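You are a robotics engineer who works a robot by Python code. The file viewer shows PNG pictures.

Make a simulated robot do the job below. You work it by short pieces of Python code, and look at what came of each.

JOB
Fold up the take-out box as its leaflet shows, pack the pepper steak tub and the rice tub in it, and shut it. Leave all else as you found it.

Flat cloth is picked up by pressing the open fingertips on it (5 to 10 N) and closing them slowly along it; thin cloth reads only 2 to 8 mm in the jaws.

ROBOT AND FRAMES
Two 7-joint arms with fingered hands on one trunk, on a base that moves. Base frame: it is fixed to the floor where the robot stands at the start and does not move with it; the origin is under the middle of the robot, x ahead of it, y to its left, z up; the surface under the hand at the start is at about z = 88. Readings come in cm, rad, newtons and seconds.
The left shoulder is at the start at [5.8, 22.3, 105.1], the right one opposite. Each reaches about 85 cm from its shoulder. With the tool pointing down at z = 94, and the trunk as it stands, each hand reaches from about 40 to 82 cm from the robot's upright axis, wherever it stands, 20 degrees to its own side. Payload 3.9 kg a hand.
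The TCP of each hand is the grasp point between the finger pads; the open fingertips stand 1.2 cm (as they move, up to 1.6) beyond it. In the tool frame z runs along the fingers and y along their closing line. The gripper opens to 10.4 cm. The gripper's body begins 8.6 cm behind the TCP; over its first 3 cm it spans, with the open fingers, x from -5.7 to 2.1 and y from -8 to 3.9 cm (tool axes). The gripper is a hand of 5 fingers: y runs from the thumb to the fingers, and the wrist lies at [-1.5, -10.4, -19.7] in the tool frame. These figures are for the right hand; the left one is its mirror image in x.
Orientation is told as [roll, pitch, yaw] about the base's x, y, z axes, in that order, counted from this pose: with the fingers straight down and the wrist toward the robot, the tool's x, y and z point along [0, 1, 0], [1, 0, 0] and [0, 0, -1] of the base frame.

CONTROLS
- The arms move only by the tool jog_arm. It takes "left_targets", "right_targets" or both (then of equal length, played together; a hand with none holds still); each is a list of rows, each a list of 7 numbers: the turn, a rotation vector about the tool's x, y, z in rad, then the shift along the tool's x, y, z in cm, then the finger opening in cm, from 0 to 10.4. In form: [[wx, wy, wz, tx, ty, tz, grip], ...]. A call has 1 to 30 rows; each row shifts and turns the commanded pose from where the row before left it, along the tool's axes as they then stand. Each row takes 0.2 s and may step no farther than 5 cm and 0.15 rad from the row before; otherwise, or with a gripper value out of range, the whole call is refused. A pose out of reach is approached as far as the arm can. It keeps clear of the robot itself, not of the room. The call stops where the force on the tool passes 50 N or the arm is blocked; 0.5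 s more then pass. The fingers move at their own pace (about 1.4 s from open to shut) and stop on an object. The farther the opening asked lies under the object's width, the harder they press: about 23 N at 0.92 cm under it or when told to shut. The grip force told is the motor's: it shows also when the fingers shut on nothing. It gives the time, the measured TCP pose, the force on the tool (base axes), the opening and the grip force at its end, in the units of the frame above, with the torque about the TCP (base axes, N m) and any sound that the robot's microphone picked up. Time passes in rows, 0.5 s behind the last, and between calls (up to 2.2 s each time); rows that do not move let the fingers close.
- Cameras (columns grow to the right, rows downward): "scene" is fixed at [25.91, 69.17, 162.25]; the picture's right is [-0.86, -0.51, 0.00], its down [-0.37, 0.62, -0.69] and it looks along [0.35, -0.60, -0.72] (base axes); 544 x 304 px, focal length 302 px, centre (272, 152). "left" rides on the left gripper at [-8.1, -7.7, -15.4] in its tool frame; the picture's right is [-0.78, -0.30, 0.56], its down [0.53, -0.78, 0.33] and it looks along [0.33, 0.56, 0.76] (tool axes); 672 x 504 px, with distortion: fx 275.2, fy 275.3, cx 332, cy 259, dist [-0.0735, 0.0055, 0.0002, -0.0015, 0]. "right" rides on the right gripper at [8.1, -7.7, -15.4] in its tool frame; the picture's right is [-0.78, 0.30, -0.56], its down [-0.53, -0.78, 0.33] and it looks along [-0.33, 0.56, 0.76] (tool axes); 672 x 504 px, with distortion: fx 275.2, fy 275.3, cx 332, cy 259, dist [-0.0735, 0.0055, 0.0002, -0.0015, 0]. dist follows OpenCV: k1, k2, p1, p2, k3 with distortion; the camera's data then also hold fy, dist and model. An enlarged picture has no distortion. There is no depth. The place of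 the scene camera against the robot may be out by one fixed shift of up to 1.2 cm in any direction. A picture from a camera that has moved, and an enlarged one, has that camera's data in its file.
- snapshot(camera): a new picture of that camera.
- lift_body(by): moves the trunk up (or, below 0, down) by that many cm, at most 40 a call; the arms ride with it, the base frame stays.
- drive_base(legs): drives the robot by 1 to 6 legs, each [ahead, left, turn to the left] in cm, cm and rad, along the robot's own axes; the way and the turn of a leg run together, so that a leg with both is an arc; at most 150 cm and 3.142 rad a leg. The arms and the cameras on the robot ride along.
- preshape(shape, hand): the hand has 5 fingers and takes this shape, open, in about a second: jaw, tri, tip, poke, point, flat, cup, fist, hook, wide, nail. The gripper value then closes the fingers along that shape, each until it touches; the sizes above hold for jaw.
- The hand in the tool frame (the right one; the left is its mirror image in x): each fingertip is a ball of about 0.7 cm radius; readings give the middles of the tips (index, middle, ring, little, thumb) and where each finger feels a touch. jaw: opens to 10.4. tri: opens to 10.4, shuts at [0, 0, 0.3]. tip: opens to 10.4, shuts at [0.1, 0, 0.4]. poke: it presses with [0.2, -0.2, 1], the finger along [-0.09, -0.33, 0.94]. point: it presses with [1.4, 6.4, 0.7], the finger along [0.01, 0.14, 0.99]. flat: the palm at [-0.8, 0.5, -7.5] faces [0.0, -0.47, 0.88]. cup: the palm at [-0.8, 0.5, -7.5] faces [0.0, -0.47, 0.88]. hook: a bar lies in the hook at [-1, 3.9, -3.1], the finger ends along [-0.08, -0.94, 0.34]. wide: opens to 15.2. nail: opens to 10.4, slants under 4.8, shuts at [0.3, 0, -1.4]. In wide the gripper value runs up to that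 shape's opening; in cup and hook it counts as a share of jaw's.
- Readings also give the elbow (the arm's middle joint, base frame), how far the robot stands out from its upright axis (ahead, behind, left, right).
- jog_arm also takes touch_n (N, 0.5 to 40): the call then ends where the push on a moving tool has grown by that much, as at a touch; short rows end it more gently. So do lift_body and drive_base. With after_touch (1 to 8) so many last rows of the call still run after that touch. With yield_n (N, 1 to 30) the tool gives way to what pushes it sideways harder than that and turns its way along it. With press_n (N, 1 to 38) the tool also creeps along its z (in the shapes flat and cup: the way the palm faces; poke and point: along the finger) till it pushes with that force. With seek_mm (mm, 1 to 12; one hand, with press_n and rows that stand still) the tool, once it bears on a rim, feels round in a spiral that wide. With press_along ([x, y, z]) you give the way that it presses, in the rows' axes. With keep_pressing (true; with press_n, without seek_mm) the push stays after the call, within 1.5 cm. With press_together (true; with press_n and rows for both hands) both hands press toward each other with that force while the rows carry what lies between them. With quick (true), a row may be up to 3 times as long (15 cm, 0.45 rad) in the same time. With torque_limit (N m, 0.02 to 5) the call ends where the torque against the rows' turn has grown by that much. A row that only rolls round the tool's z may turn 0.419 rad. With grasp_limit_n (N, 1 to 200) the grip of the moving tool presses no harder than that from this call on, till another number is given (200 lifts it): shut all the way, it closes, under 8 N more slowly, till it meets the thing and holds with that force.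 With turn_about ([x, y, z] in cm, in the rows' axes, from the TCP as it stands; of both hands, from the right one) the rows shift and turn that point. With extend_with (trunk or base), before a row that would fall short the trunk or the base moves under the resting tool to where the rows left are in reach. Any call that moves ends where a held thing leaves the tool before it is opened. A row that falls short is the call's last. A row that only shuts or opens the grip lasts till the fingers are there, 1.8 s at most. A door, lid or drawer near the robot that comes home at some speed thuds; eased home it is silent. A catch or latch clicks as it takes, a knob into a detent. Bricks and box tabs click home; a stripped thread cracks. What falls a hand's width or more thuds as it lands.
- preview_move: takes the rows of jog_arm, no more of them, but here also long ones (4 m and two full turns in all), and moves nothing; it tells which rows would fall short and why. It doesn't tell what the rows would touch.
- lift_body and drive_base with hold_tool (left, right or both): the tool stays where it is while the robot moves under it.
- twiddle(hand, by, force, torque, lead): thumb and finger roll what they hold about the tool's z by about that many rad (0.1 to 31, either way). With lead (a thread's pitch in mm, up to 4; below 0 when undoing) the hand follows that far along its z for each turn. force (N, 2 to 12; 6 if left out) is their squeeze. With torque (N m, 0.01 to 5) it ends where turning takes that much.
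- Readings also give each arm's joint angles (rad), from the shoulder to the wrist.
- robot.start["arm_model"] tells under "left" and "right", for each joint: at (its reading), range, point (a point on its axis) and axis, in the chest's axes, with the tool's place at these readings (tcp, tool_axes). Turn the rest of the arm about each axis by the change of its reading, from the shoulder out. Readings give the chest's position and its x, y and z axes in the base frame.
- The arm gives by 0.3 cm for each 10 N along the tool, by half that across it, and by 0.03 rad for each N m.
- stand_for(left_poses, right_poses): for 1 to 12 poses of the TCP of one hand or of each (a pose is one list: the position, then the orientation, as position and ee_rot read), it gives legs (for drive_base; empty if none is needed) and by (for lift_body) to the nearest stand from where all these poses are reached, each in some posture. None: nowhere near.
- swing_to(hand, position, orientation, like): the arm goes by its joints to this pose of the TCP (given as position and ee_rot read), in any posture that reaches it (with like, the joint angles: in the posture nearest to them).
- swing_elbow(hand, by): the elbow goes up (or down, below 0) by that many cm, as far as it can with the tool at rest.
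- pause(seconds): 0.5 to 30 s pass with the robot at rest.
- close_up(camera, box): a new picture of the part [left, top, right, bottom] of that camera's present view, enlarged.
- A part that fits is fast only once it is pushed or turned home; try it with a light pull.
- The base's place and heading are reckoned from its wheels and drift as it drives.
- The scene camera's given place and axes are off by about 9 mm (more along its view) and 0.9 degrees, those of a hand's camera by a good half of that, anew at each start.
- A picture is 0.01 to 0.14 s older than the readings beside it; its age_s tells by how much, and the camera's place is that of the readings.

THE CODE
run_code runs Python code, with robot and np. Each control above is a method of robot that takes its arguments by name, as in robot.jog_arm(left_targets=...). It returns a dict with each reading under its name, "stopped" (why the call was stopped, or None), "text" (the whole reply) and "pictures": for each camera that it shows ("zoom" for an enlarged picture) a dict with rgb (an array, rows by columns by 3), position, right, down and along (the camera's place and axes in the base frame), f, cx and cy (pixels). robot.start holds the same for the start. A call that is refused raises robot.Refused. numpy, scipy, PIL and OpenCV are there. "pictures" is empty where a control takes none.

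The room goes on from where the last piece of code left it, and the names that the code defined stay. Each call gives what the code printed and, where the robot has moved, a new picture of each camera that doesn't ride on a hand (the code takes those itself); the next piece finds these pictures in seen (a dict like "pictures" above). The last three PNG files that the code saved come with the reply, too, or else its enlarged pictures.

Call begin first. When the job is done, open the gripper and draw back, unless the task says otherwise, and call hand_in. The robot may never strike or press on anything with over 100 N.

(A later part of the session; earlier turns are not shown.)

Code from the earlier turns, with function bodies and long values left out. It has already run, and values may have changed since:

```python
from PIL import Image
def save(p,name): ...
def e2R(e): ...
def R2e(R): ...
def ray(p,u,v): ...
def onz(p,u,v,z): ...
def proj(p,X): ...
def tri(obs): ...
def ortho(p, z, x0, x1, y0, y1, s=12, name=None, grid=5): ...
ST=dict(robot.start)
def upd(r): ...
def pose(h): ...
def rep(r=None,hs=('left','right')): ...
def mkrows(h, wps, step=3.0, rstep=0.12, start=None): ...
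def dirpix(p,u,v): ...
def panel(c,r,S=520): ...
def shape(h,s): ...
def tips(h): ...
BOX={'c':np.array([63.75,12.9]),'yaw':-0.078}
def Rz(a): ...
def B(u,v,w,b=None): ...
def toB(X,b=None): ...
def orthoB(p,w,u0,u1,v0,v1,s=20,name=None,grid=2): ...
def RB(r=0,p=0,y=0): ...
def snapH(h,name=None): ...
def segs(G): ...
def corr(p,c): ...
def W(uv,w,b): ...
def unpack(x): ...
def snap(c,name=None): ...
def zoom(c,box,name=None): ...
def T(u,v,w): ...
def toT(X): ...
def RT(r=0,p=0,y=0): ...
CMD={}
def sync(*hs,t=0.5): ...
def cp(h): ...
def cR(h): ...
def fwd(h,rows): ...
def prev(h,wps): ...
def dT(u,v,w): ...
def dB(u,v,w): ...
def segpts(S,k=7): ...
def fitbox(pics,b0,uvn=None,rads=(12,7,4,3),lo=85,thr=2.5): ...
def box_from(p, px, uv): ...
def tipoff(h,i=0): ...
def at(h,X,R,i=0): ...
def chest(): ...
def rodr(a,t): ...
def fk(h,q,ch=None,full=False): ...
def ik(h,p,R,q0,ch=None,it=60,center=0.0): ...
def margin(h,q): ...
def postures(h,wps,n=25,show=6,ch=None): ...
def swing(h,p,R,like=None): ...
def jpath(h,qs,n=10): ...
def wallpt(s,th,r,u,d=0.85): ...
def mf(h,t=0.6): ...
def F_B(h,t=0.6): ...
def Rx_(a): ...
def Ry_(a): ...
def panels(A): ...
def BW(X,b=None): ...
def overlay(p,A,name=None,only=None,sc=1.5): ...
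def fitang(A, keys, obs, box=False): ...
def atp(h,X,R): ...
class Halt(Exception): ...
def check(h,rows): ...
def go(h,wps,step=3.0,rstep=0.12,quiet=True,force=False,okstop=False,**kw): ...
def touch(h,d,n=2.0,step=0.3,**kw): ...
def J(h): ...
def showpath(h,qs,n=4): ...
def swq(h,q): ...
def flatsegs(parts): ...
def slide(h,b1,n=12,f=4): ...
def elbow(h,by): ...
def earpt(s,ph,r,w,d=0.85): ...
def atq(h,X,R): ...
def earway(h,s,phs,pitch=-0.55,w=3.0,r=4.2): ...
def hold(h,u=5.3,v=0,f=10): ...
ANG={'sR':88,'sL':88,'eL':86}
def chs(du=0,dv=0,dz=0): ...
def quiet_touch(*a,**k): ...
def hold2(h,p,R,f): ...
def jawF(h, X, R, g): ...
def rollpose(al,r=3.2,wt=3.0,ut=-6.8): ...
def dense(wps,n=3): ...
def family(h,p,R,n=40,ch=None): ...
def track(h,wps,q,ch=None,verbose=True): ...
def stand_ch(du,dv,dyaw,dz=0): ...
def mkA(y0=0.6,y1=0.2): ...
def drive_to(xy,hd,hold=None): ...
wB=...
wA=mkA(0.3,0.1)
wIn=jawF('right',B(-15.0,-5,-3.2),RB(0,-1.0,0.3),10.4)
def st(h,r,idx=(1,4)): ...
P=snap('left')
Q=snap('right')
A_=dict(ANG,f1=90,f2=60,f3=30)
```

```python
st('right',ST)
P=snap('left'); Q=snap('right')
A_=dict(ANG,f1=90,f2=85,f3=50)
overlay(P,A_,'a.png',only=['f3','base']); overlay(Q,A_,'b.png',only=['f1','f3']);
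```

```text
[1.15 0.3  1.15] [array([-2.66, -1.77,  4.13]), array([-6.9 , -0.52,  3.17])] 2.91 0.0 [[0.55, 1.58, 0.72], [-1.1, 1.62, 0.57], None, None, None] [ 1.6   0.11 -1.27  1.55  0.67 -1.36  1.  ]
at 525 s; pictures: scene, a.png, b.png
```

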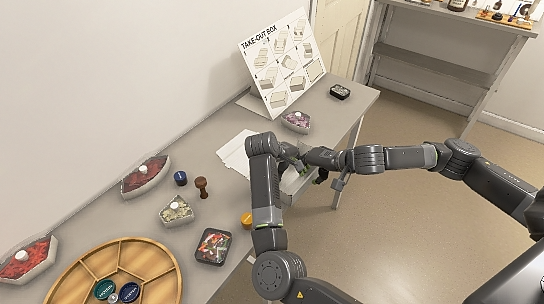

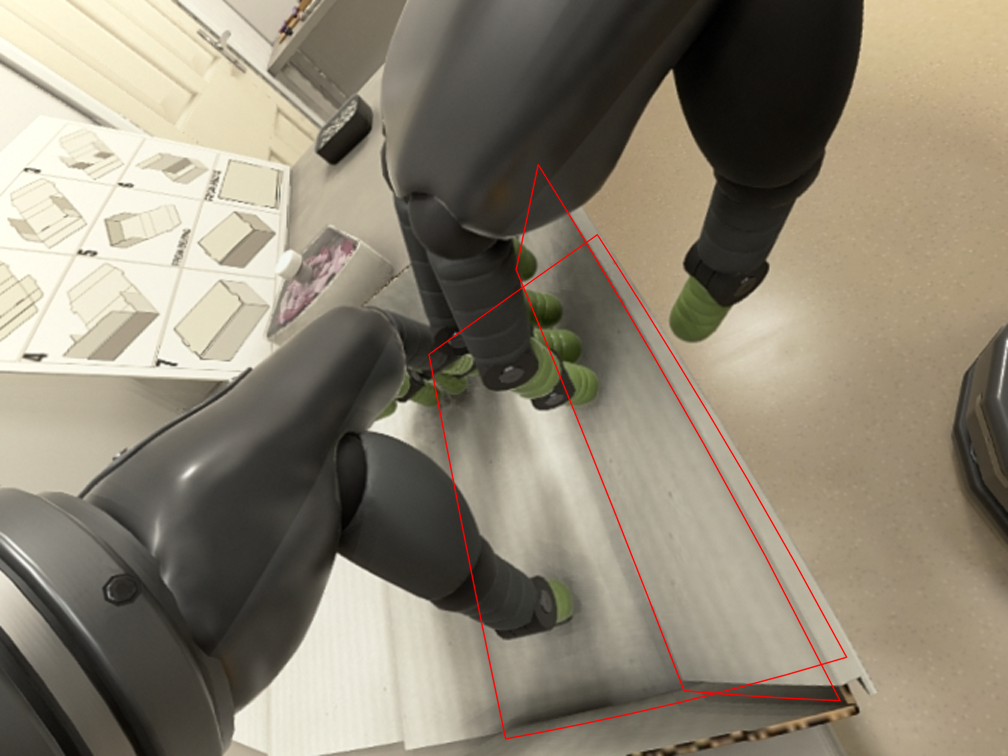

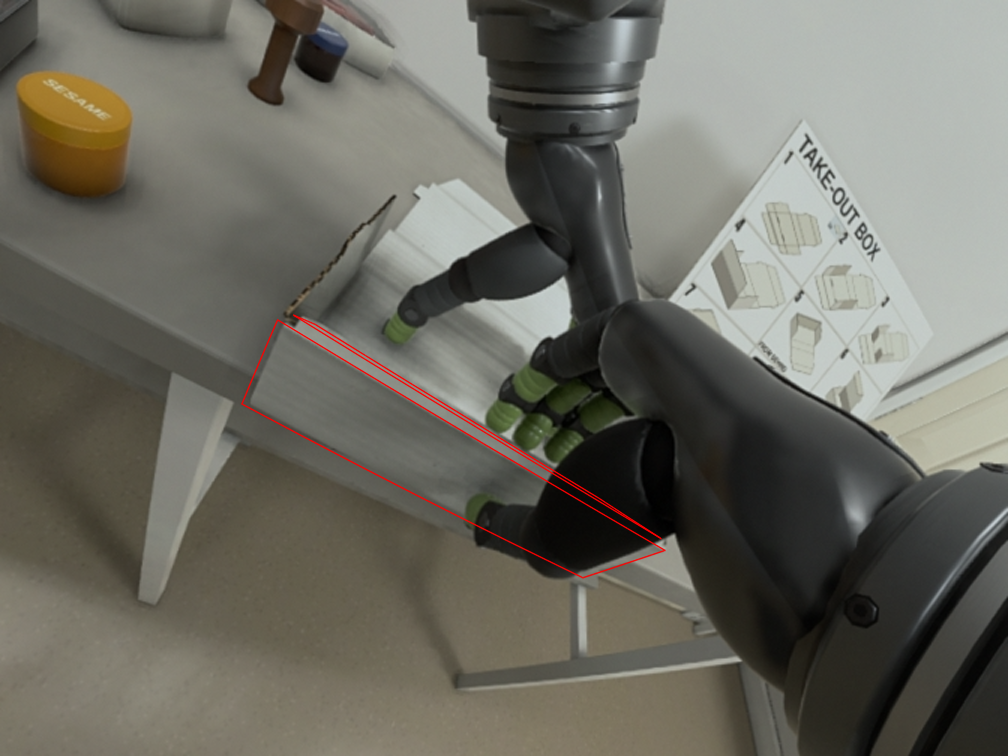

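```python
def go2(h,wps,tries=4,**kw):
    for k in range(tries):
        r=go(h,wps,okstop=True,**kw)
        if not r['stopped'] and 'out of reach' not in r['text']: return r
        if 'held thing left' not in (r['stopped'] or ''): raise Halt('stopped')
        wps=wps[-1:]
    return r
for w in [rollpose(238,wt=2.8),rollpose(250,wt=2.6),rollpose(260,wt=2.5),rollpose(270,wt=2.4)]:
    r=go2('right',[w],step=0.25,rstep=0.025,touch_n=16,grasp_limit_n=12); st('right',r)
P=snap('left'); Q=snap('right')
A_=dict(ANG,f1=90,f2=90,f3=90)
overlay(P,A_,'a.png',only=['f3','base']); overlay(Q,A_,'b.png',only=['f1','f3']);
```

```text
[0.3  0.04 0.88] [array([-2.85, -1.8 ,  3.37]), array([-6.59, -0.7 ,  3.07])] 2.44 3.0 [[0.58, 1.25, 0.65], None, None, None, [-0.02, -0.94, 0.33]] [ 1.61  0.08 -1.25  1.47  0.77 -1.39  0.93]
[ 0.82 -0.19  1.44] [array([-3.3 , -1.78,  2.95]), array([-6.37, -0.63,  2.88])] 1.85 3.2 [[0.6, 0.85, 0.49], [-1.11, 0.9, 0.47], None, None, [-0.03, -0.58, 0.2]] [ 1.62  0.06 -1.24  1.43  0.82 -1.42  0.9 ]
[0.5  0.35 1.8 ] [array([-3.93, -1.96,  2.48]), array([-6.43, -0.94,  2.53])] 1.42 2.8 [[0.6, 0.57, 0.38], [-1.11, 0.61, 0.36], None, None, [-0.05, -0.34, 0.25]] [ 1.63  0.04 -1.23  1.39  0.85 -1.44  0.87]
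[ 2.18  0.61 -0.25] [array([-4.35, -2.07,  2.48]), array([-6.16, -0.89,  2.59])] 0.8 4.8 [[0.59, 0.52, 0.29], [-1.05, 0.49, 0.25], [-2.76, 0.59, 0.02], [-4.29, 0.64, -1.29], [0.15, -0.08, 0.06]] [ 1.63  0.04 -1.22  1.37  0.89 -1.46  0.85]
at 536 s; pictures: scene, a.png, b.png
```

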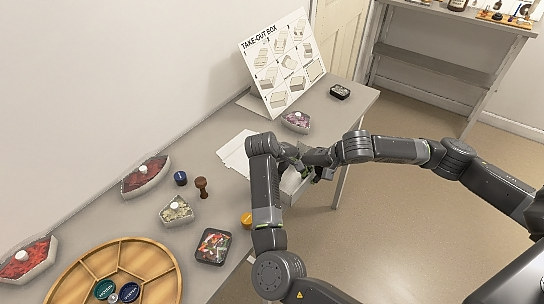

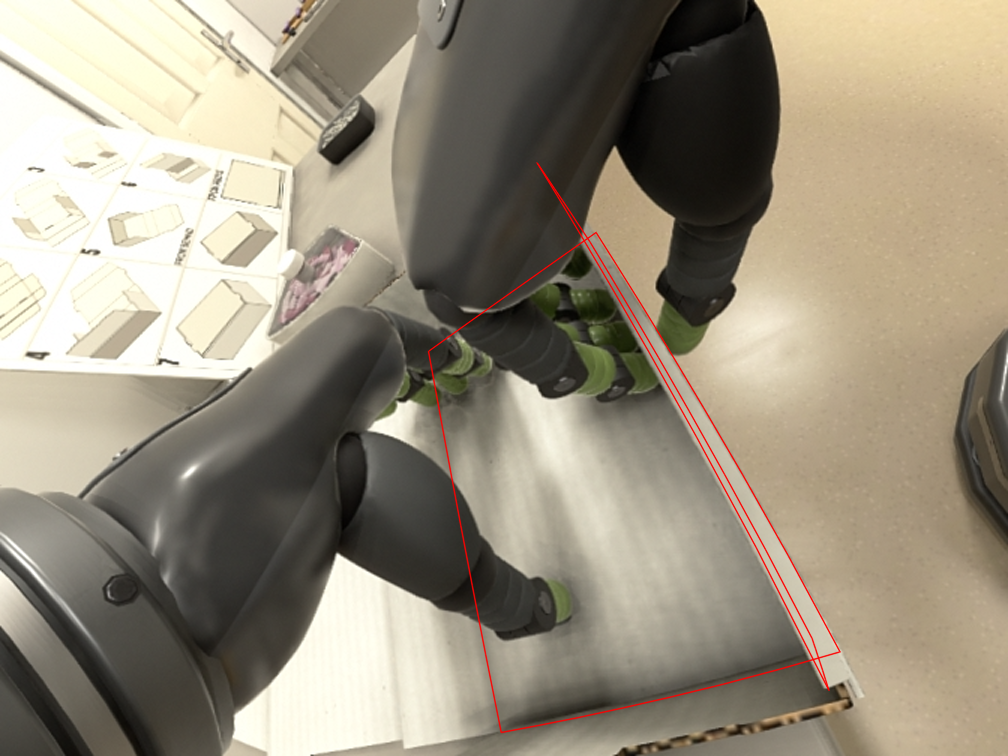

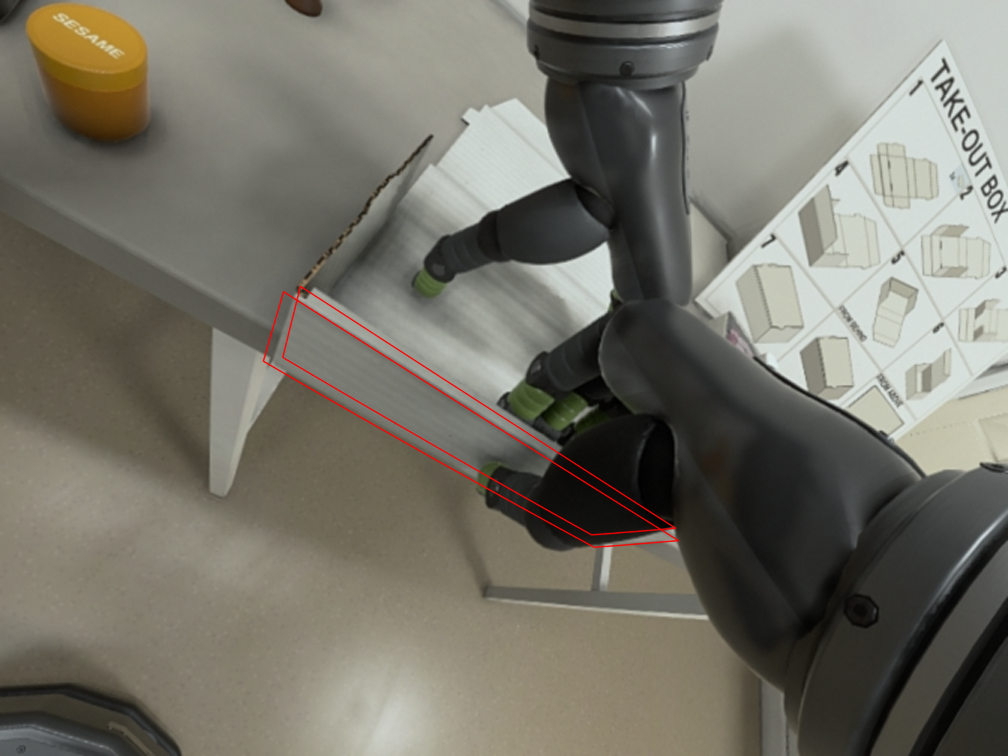

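```python
print([k for k in ST if k not in robot.start])
def upd(r):
    for k in [k for k in ST if k.endswith('_touch')]: del ST[k]
    for k,v in r.items():
        if k not in('pictures',): ST[k]=v
    for l in r['text'].split('\n'):
        if any(k in l.lower() for k in('sound','click','thud','heard','crack','micro')): print('   >> SOUND',l)
    return r
r=go('right',[(None,None,0,4)],grasp_limit_n=12,okstop=True); print(r['text'])
st('right',r)
```

```text
["right joints allow a turn about the tool's z of", "left joints allow a turn about the tool's z of", 'left_mean force', 'right_mean force', 'right_touch', 'stopped in row 11 (right hand)', 'left hand out of reach, approached as far as the arm can', 'right hand out of reach, approached as far as the arm can', 'left_touch', 'stopped in row 9 (left hand)', 'stopped in row 6 (left hand)', 'left_still pressing with', 'stopped in row 6 (right hand)', 'stopped in row 5 (right hand)', 'right_still pressing with', 'stopped in row 10 (left hand)', 'stopped in row 7 (right hand)', 'stopped in row 8 (left hand)', 'stopped in row 7 (left hand)']
t: 539.1
left_position: [51.88, 12.4, 89.14]
left_ee_rot: [0.002, -0.032, -1.643]
left_contact_force: [-1.5, 0.4, 17.6]
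left_mean force: [-2.2, -0.29, 17.21]
left_still pressing with: 17
left_torque: [0.78, 0.03, 0.12]
left_width: 9.42
left_grip_force: 0.0
left_shape: jaw
left_fingertips: [[-0.64, 5.83, 0.28], [1.09, 5.93, 0.46], [2.69, 5.86, 0.13], [4.28, 5.63, -1.71], [0.0, -5.88, 0.08]]
left_touch: [-, [0.88, 6.23, 1.13], -, -, [-0.43, -6.4, 0.81]]
left_joint angles: [1.471, 0.447, -0.819, 1.08, 1.433, -1.433, -0.641]
left_elbow: [35.98, 45.0, 97.77]
right_position: [43.45, 12.91, 90.69]
right_ee_rot: [-0.002, -0.002, -0.138]
right_contact_force: [2.5, 0.0, 0.3]
right_mean force: [3.11, -0.44, 0.3]
right_torque: [-0.01, 0.01, 0.15]
right_width: 0.25
right_grip_force: 12.1
right_shape: jaw
right_fingertips: [[0.65, 1.04, 0.41], [-1.12, 0.92, 0.41], [-2.82, 1.0, -0.04], [-4.35, 1.02, -1.2], [-0.03, -0.63, 0.29]]
right_touch: [[0.64, 0.48, 0.42], [-1.14, 0.56, 0.39], [-2.81, 0.49, 0.06], [-4.35, 0.53, -1.22], [0.01, -0.05, 0.36]]
right_joint angles: [1.632, 0.037, -1.223, 1.368, 0.887, -1.456, 0.846]
right_elbow: [10.21, -5.6, 101.72]
right joints allow a turn about the tool's z of: [1.222, -1.571]
trunk travel left (down, up): [-17.1, 22.0]
robot x, y, heading: [-12.18, 32.32, -0.522]
stands out: [72.7, 42.5, 43.1, 28.5]
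chest position: [-10.32, 31.27, 105.27]
chest axes: [[0.8534, -0.4916, -0.1734], [0.4991, 0.8666, -0.0005], [0.1505, -0.0861, 0.9849]]
[ 3.01 -0.2   0.06] [array([-4.75, -1.87,  2.33]), array([-6.31, -0.79,  2.45])] 0.25 11.9 [[0.64, 0.48, 0.42], [-1.14, 0.56, 0.39], [-2.81, 0.49, 0.06], [-4.35, 0.53, -1.22], [0.01, -0.05, 0.36]] [ 1.63  0.04 -1.22  1.37  0.89 -1.46  0.85]
at 540 s; pictures: scene
```

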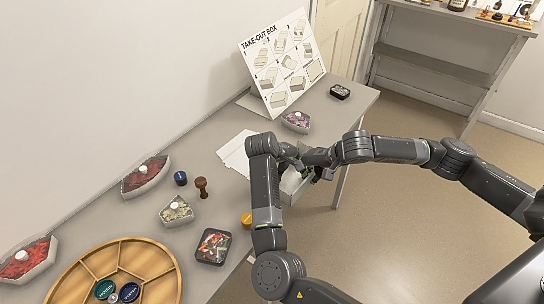

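```python
r=go('right',[(cp('right')+dB(0.3,0,0),None,1.2,3),(None,None,None,2)],okstop=True); st('right',r)
r=go('right',[(cp('right')+dB(0.5,0,0),None,3.0,3),(None,None,None,2)],okstop=True); st('right',r)
P=snap('left','a.png'); zoom('left',[380,280,640,490],'b.png');
```

```text
[ 1.01 -0.55  0.47] [array([-3.93, -2.11,  2.38]), array([-6.64, -1.05,  2.46])] 1.16 0.0 [[0.69, 0.81, 0.49], [-1.12, 0.9, 0.43], None, None, None] [ 1.63  0.03 -1.22  1.36  0.89 -1.45  0.85]
[ 0.87  0.09 -0.1 ] [array([-2.61, -2.06,  2.38]), array([-7.11, -0.95,  2.49])] 3.05 0.0 [None, [-1.14, 1.7, 0.72], None, None, None] [ 1.64  0.02 -1.22  1.32  0.89 -1.44  0.83]
at 547 s; pictures: scene, a.png, b.png
```

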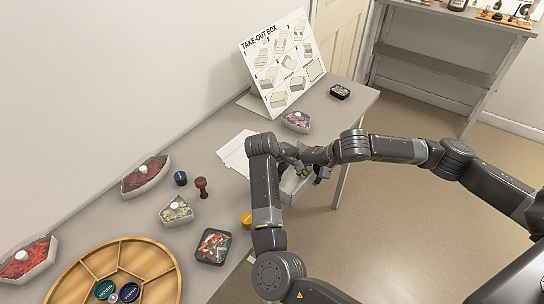

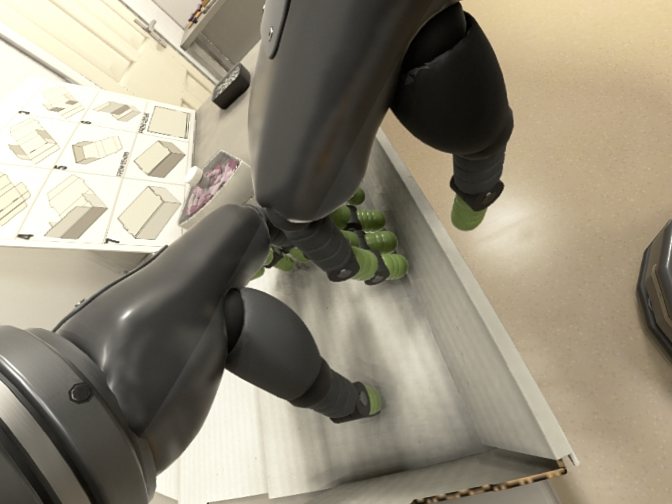

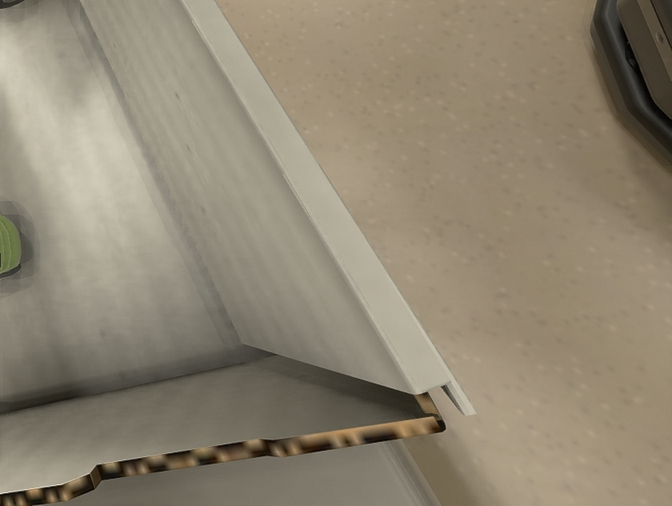

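```python
P=snap('left'); Q=snap('right')
A_=dict(ANG,sL=90,sR=90,eL=90,eR=90,f1=90,f2=90,f3=60)
Z1=zoom('left',[480,410,600,500]); Z2=zoom('right',[160,160,280,250])
overlay(Z1,A_,'a.png',only=['f1','f2','f3','sL'],sc=1); overlay(Z2,A_,'b.png',only=['f1','f2','f3','sL'],sc=1); overlay(Q,A_,'c.png');
```

```text
at 550 s; pictures: a.png, b.png, c.png
```

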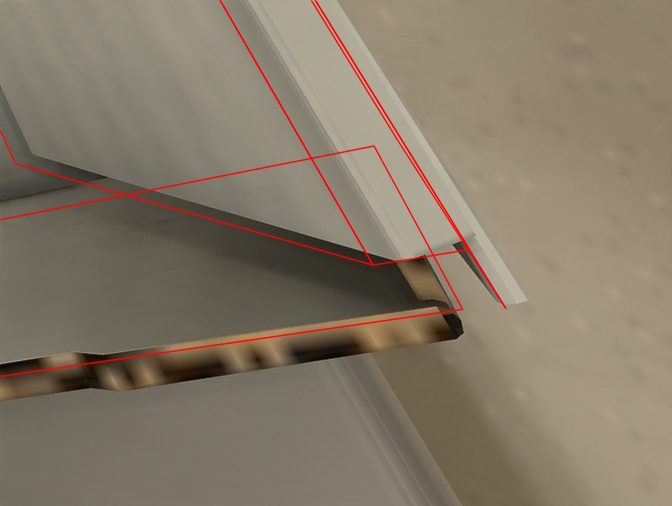

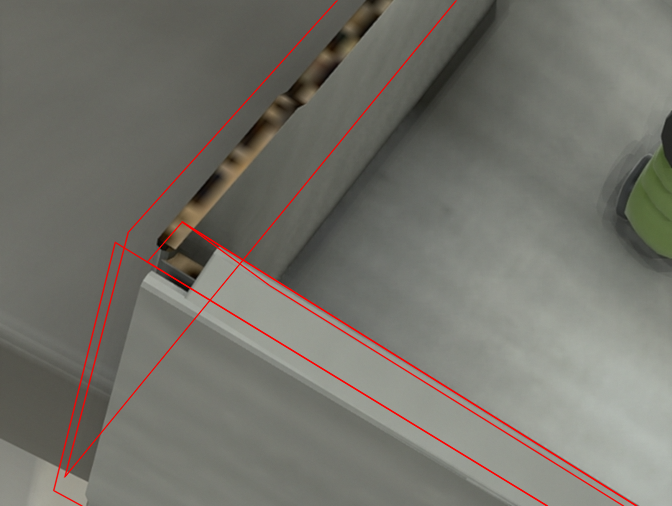

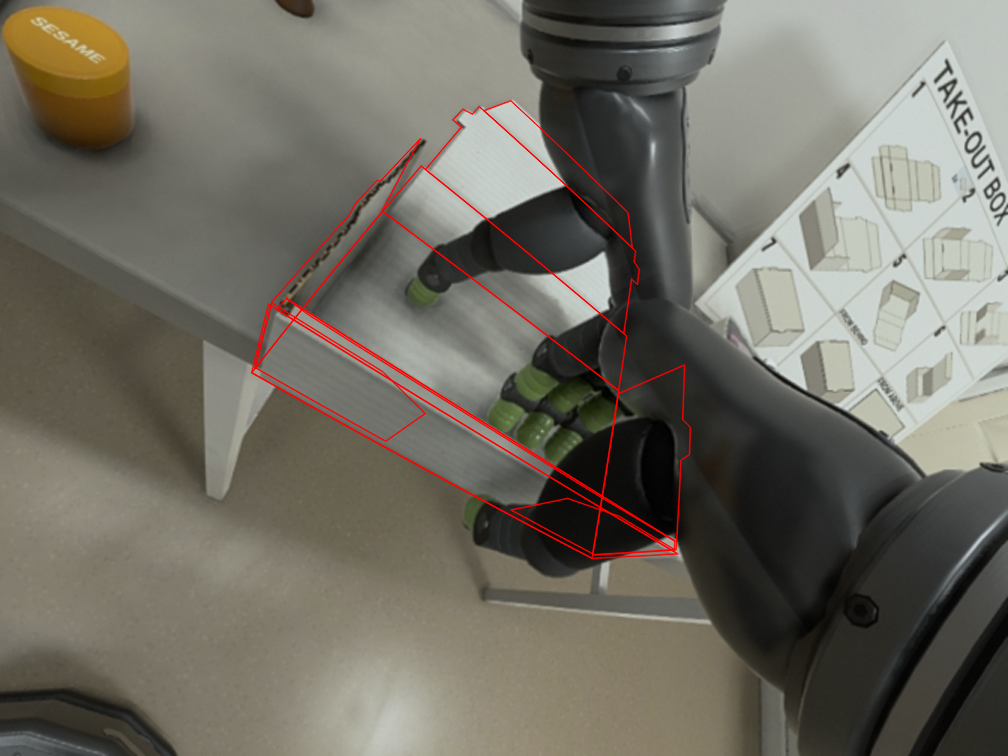

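```python
sync('right')
r=go2('right',[(B(-5.45,-0.9,2.9),RB(0,-0.12,0),0.9,6),(None,None,None,2)],grasp_limit_n=14); st('right',r)
r=go2('right',[(None,None,0,4)],grasp_limit_n=14); st('right',r)
for k in range(4):
    r=go2('right',[(cp('right')+[0,0,-0.12],cR('right')@rodr(np.array([1.,0,0]),0.05),None,2)]); st('right',r)
    print(R2e(cR('right')))
    if ST['right_mean force'][2]>14: break
```

```text
[-1.16 -0.39  0.08] [array([-4.1 , -1.7 ,  2.75]), array([-6.28, -0.64,  2.68])] 1.05 4.4 [[0.61, 0.32, 0.19], [-1.14, 0.4, 0.17], [-2.72, 0.55, -0.09], [-4.27, 0.69, -1.21], [-0.06, -0.17, 0.26]] [ 1.6   0.07 -1.24  1.47  0.78 -1.41  0.92]
[-2.13 -0.3  -0.09] [array([-4.39, -1.73,  2.79]), array([-5.97, -0.7 ,  2.66])] 0.81 13.9 [[0.64, 0.41, 0.21], [-1.14, 0.38, 0.15], [-2.6, 0.52, -0.19], [-4.32, 0.55, -1.25], [0.07, -0.26, 0.21]] [ 1.6   0.07 -1.24  1.47  0.78 -1.41  0.92]
[-1.9   0.53  1.59] [array([-4.4 , -1.76,  2.73]), array([-5.97, -0.73,  2.68])] 0.82 14.3 [[0.64, 0.44, 0.28], [-1.04, 0.46, 0.19], [-2.72, 0.53, -0.1], [-4.37, 0.63, -1.26], [-0.03, -0.21, 0.15]] [ 1.61  0.06 -1.23  1.43  0.82 -1.43  0.89]
[ 0.   -0.07 -0.15]
[-1.72  0.2   3.92] [array([-4.4 , -1.75,  2.65]), array([-5.98, -0.71,  2.75])] 0.84 14.2 [[0.63, 0.37, 0.37], [-1.08, 0.47, 0.32], [-2.73, 0.53, -0.03], [-4.29, 0.53, -1.3], [0.04, -0.12, 0.34]] [ 1.62  0.04 -1.22  1.38  0.86 -1.45  0.86]
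[ 0.   -0.02 -0.15]
[0.04 1.31 5.1 ] [array([-4.45, -1.77,  2.58]), array([-6.02, -0.72,  2.76])] 0.82 14.1 [[0.65, 0.49, 0.25], [-1.03, 0.44, 0.34], [-2.78, 0.4, 0.01], [-4.32, 0.47, -1.21], [-0.05, -0.2, 0.01]] [ 1.64  0.01 -1.21  1.32  0.91 -1.48  0.83]
[ 0.    0.03 -0.15]
[-0.03  0.54  7.21] [array([-4.49, -1.72,  2.47]), array([-6.14, -0.59,  2.66])] 0.71 14.0 [[0.51, 0.41, 0.36], [-1.1, 0.48, 0.35], [-2.76, 0.49, 0.04], None, [-0.02, -0.2, 0.08]] [ 1.64 -0.01 -1.2   1.26  0.94 -1.49  0.79]
[-0.    0.08 -0.15]
at 564 s; pictures: scene
```

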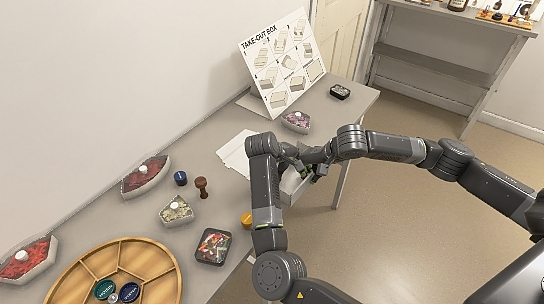

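```python
for k in range(4):
    r=go2('right',[(cp('right')+[0,0,-0.12],None,None,2)]); st('right',r)
    if ST['right_mean force'][2]>14: break
A_=dict(ANG,sL=90,sR=90,eL=90,eR=90,f1=90,f2=90,f3=90)
Z1=zoom('left',[480,410,600,500]); Z2=zoom('right',[160,150,280,240])
overlay(Z1,A_,'a.png',only=['f1','f2','f3','sL'],sc=1); overlay(Z2,A_,'b.png',only=['f1','f2','f3','sL'],sc=1); snap('left','c.png');
```

```text
[0.26 1.05 8.49] [array([-4.49, -1.71,  2.45]), array([-6.15, -0.58,  2.64])] 0.71 13.8 [[0.57, 0.41, 0.3], [-1.12, 0.45, 0.42], [-2.8, 0.56, 0.03], [-4.35, 0.39, -1.24], [-0.05, -0.2, 0.08]] [ 1.66 -0.01 -1.22  1.26  0.96 -1.48  0.8 ]
[-0.38  0.96 10.31] [array([-4.49, -1.71,  2.43]), array([-6.15, -0.58,  2.62])] 0.73 13.8 [[0.53, 0.4, 0.33], [-1.02, 0.51, 0.4], [-2.76, 0.46, -0.08], [-4.39, 0.32, -1.22], [-0.02, -0.26, 0.11]] [ 1.66 -0.01 -1.22  1.26  0.96 -1.48  0.8 ]
[-0.42  1.14 12.42] [array([-4.47, -1.72,  2.34]), array([-6.12, -0.58,  2.53])] 0.73 14.1 [[0.54, 0.54, 0.31], [-1.16, 0.48, 0.4], [-2.8, 0.48, 0.03], [-4.48, 0.34, -1.16], [0.05, -0.16, 0.06]] [ 1.66 -0.01 -1.22  1.26  0.96 -1.48  0.8 ]
[-0.7   0.44 13.39] [array([-4.62, -1.79,  2.44]), array([-6.31, -0.69,  2.83])] 0.81 13.9 [[0.58, 0.39, 0.33], [-1.09, 0.5, 0.41], [-2.69, 0.54, 0.12], [-4.42, 0.43, -1.23], [-0.02, -0.16, 0.07]] [ 1.66 -0.01 -1.22  1.26  0.96 -1.48  0.8 ]
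at 573 s; pictures: scene, a.png, b.png, c.png
```

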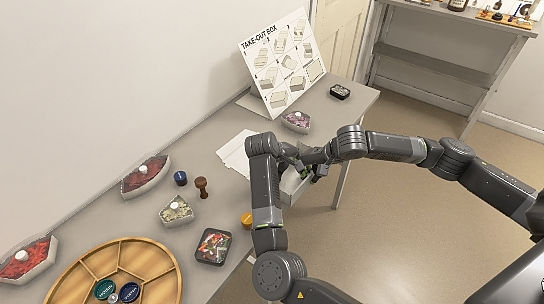

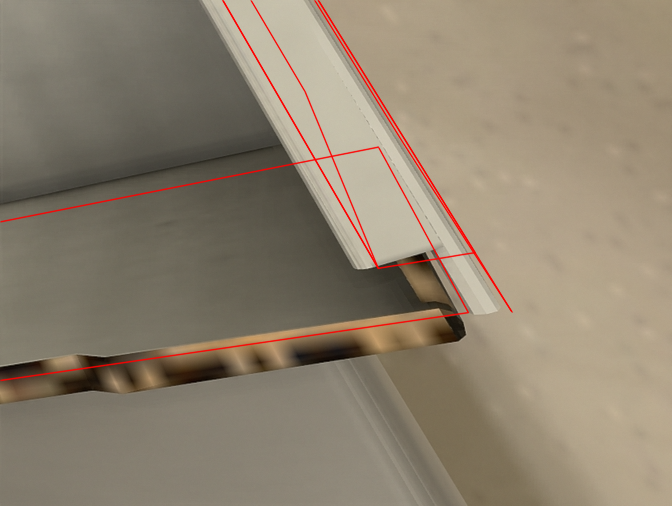

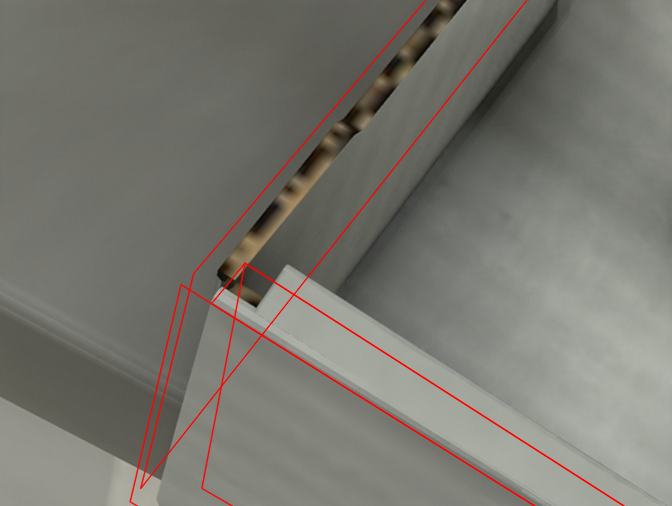

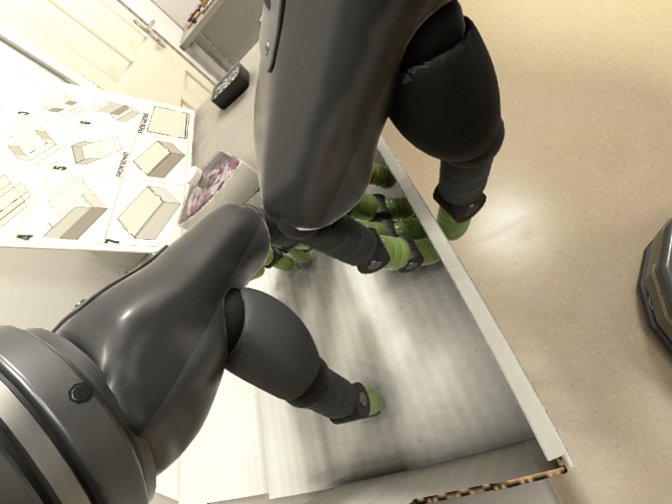

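```python
r=go('right',[(cp('right')+dB(0.1,0,0.2),None,1.6,3),(None,None,None,2)],okstop=True); st('right',r)
r=go('right',[(cp('right')+dB(0.3,0,0.4),None,3.0,3),(None,None,None,2)],okstop=True); st('right',r)
P=snap('left','a.png'); zoom('left',[380,280,640,490],'b.png');
```

```text
[ 0.73  0.29 -0.09] [array([-4.  , -1.76,  1.64]), array([-6.7 , -0.86,  2.06])] 1.6 0.1 [[0.62, 0.78, 0.41], None, None, None, None] [ 1.65 -0.01 -1.22  1.26  0.95 -1.48  0.8 ]
[ 0.18 -0.13  0.37] [array([-2.73, -1.9 ,  1.94]), array([-7.21, -0.69,  2.38])] 3.03 0.1 None [ 1.66 -0.02 -1.22  1.24  0.96 -1.48  0.79]
at 581 s; pictures: scene, a.png, b.png
```

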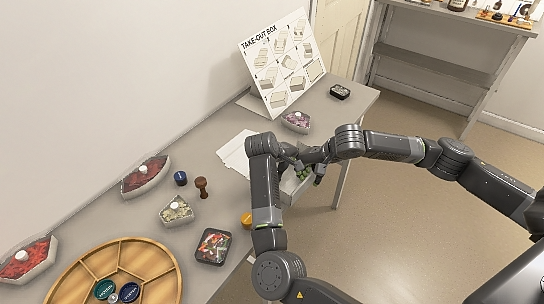

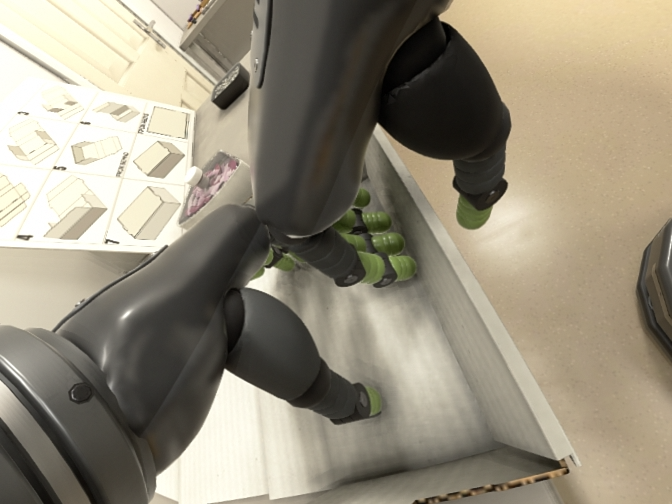

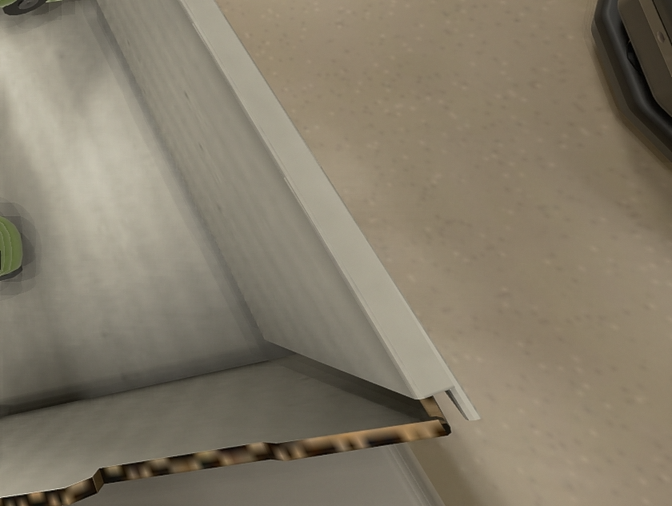

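```python
sync('left','right')
go('right',[(cp('right')+dB(0.3,0,1.0),RB(),4.5)],step=.5)
go('left',[(cp('left')+[0,0,12],None)],step=1.5); sync('left','right')
x,y,hd=ST['robot x, y, heading']
drive_to(np.array([x,y])+dT(11,0,0)[:2],hd,'both')
print(J('left'),J('right'))
Rv=Rz(-2.1)@RB(0,0,0)
for camp in [B(3,9,24)]:
    pv=camp-Rv@np.array([-8.1,-7.7,-15.4]); print(toB(pv),check('left',mkrows('left',[(pv,Rv)],start=CMD['left'])))
P=snap('left','a.png')
```

```text
t=591.1
  left p=[ 52.23  12.41 100.02] e=[-0.003, -0.041, -1.646] F=[-0.2 -0.5  0.8] w=9.83 g=0.0
  right p=[44.57 12.66 91.54] e=[0.002, 0.004, -0.146] F=[ 0.2 -0.9  0.1] w=4.41 g=0.1
robot T [-66.59  12.81] -0.431072982141223
[ 1.55  0.52 -0.76  1.52  1.49 -1.59 -0.22] [ 1.6   0.2  -1.2   1.83  0.92 -1.66  1.08]
[ 6.1  -1.74  8.6 ] (True, 'every row is in reach\nleft fingertips at the last pose, as now bent (base frame): [[50.8, 5.8, 96.2], [52.2, 4.7, 96.1], [53.4, 3.7, 96.4], [54.8, 3.0, 98.4], [58.7, 14.7, 96.5]]')
at 592 s; pictures: scene, a.png
```

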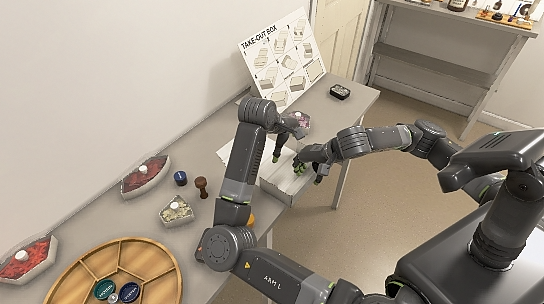

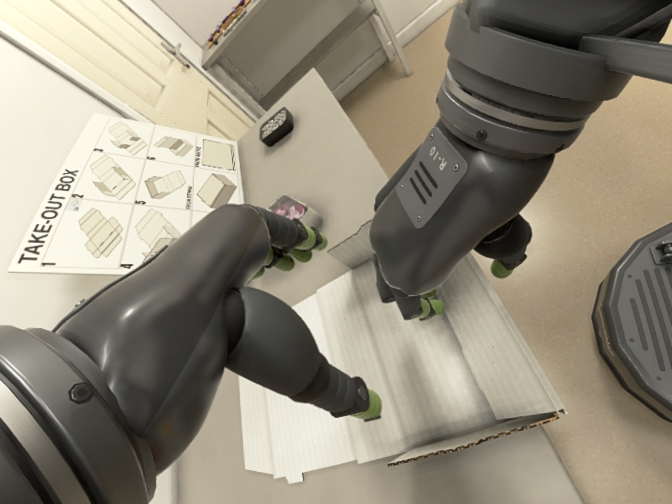

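```python
pv=B(8,9,20.5)-Rv@np.array([-8.1,-7.7,-15.4])
go('left',[(B(9,0,12),Rz(-1.7)@RB()),(pv,Rv)],step=2); sync('left')
P=snap('left','a.png')
def zoomat(c,X,half=50,name=None,p=None):
    p=p or snap(c); q=proj(p,X)[0]; k=0.56 if c=='scene' else .75
    return zoom(c,[q[0]-half,q[1]-half*k,q[0]+half,q[1]+half*k],name)
zoomat('left',B(-4.5,5.5,1),60,'b.png',P);
```

```text
at 595 s; pictures: scene, a.png, b.png
```

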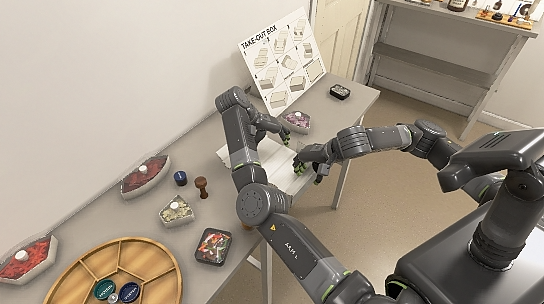

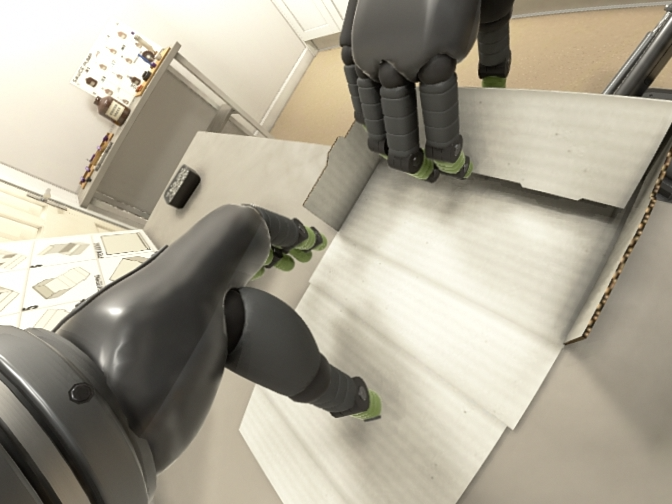

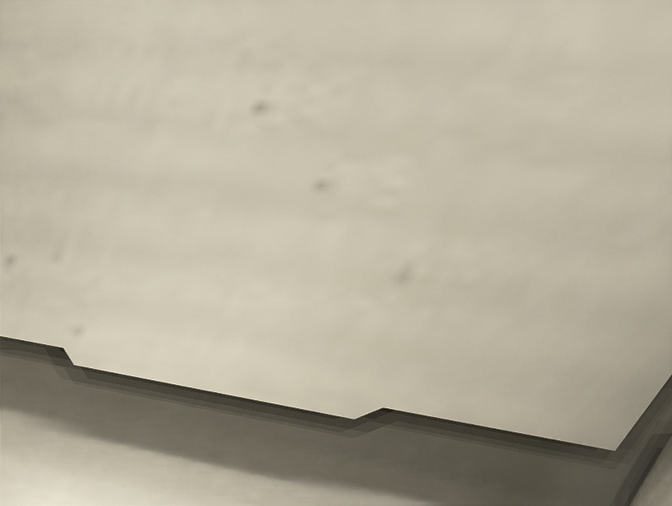

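```python
ims=[]
for g,u in ((2.2,-4.95),(1.3,-5.3),(0.8,-5.5),(0,-5.55)):
    r=go2('right',[(B(u,-0.9,2.6),RB(),g,4),(None,None,None,2)],grasp_limit_n=12); st('right',r)
    z=zoom('left',[490,150,630,255]); ims.append(z['rgb'])
Image.fromarray(np.vstack([np.hstack(ims[:2]),np.hstack(ims[2:])])).save('a.png'); P=snap('left','b.png')
```

```text
[0.21 0.01 0.66] [array([-3.63, -2.01,  2.18]), array([-6.57, -1.  ,  2.3 ])] 1.45 0.7 [[0.6, 1.0, 0.65], None, None, None, None] [ 1.58  0.21 -1.22  1.86  0.9  -1.66  1.09]
[-0.17 -0.14  0.2 ] [array([-4.37, -2.14,  2.15]), array([-6.95, -0.98,  2.31])] 0.97 0.6 [[0.55, 0.71, 0.48], None, None, None, [-0.04, -0.61, 0.32]] [ 1.58  0.21 -1.21  1.87  0.9  -1.66  1.1 ]
[0.37 0.07 0.16] [array([-4.76, -2.13,  2.34]), array([-6.95, -0.95,  2.39])] 0.46 0.5 [[0.6, 0.33, 0.38], None, None, None, [-0.02, -0.26, 0.3]] [ 1.58  0.22 -1.21  1.87  0.9  -1.67  1.1 ]
[ 0.1  -0.15  0.07] [array([-4.86, -2.16,  2.37]), array([-6.55, -1.06,  2.45])] 0.51 11.9 [[0.63, 0.52, 0.36], [-1.04, 0.24, 0.36], None, [-4.18, 0.03, -1.13], [-0.1, -0.24, 0.14]] [ 1.58  0.22 -1.21  1.87  0.9  -1.67  1.1 ]
at 604 s; pictures: scene, a.png, b.png
```

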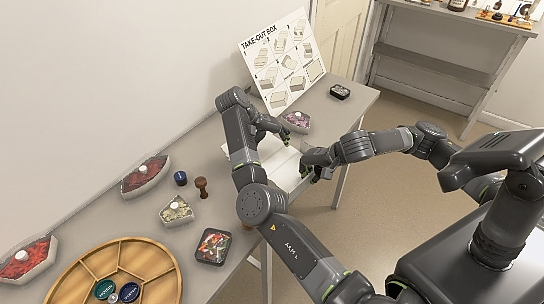

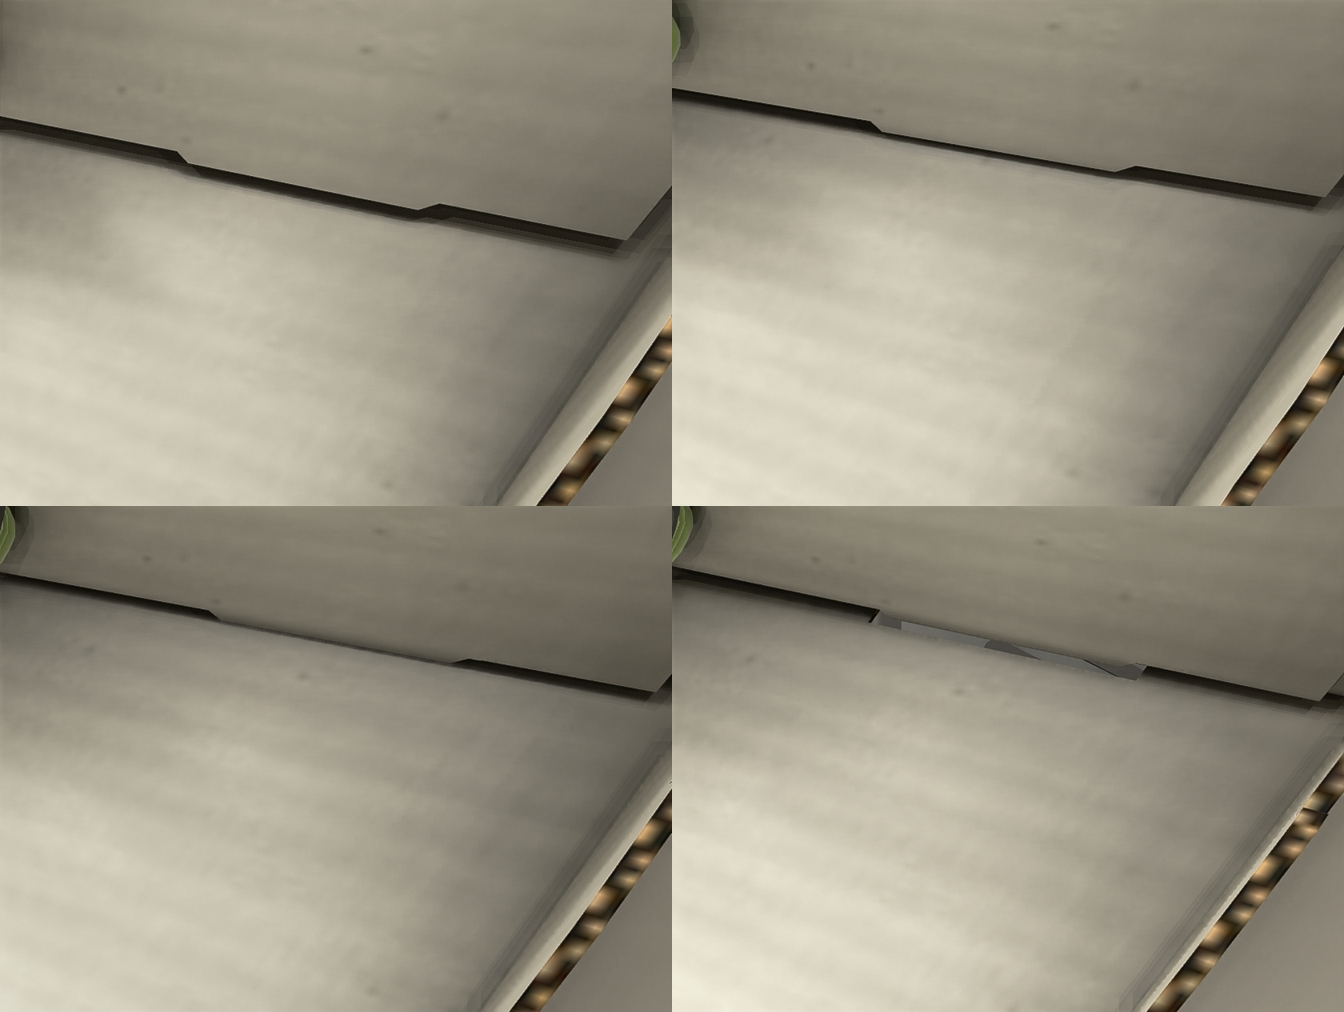

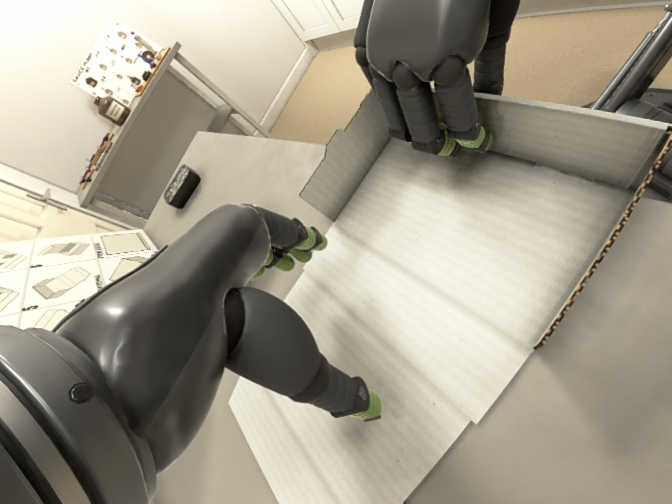

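```python
zoom('left',[525,155,600,211],'a.png'); zoom('left',[590,100,672,200],'b.png'); zoom('right',[150,150,290,255],'c.png');
```

```text
at 604 s; pictures: a.png, b.png, c.png
```

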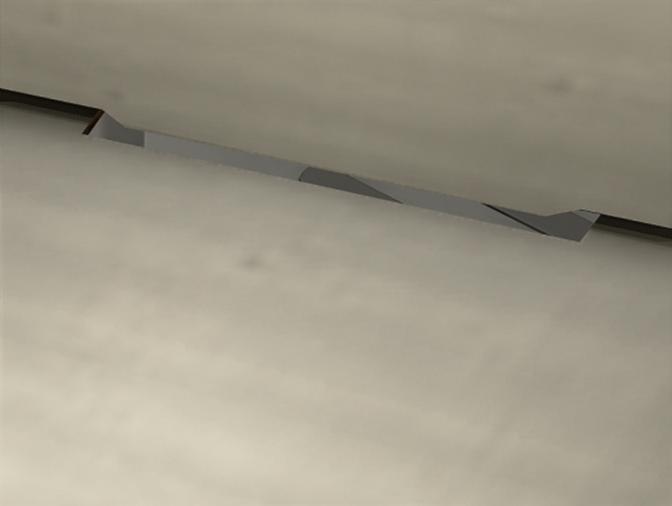

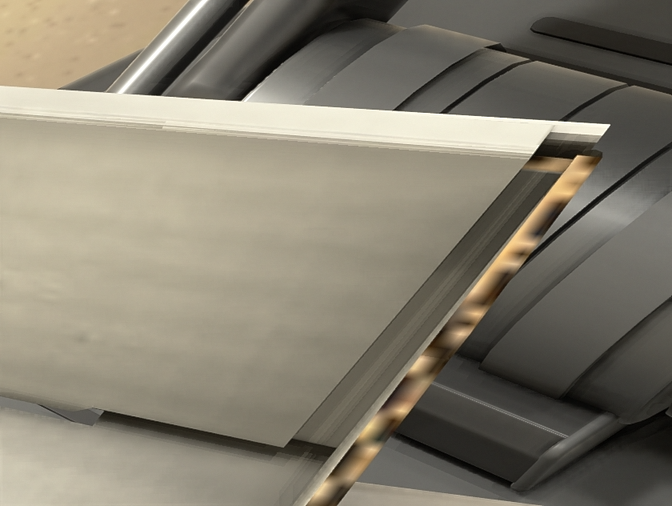

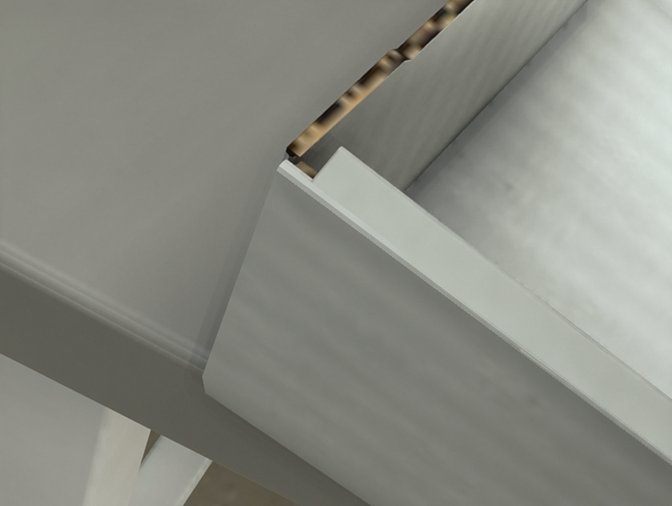

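```python
go('left',[(B(6,8,14),Rz(-1.9)@RB())],step=2); shape('left','poke'); sync('left','right')
r=go2('right',[(cp('right')+dT(4.5,0,0),None)],step=0.5,touch_n=8); sync('right'); st('right',r)
BOX['c']=BOX['c']+dT(4.5,0,0)[:2]
P=snap('left'); Q=snap('right')
BOX.update(fitbox([P,Q],BOX,flatsegs(['b']),rads=(16,10,5,3)))
ANG=dict(sL=90,sR=90,eL=90,eR=90,f1=90,f2=75,f3=105)
overlay(P,ANG,'a.png'); overlay(Q,ANG,'b.png');
```

```text
[0.5  0.16 0.16] [array([-0.38, -1.72,  2.26]), array([-2.  , -0.61,  2.41])] 0.42 11.5 [[0.63, 0.39, 0.44], [-1.12, 0.31, 0.23], None, [-4.19, -0.04, -1.28], [-0.06, -0.26, 0.15]] [ 1.6   0.15 -1.21  1.69  0.89 -1.59  1.  ]
fit n=60 med=0.15  T(u,v)=[-10.21  -1.73] dyaw=-0.145
at 612 s; pictures: scene, a.png, b.png
```

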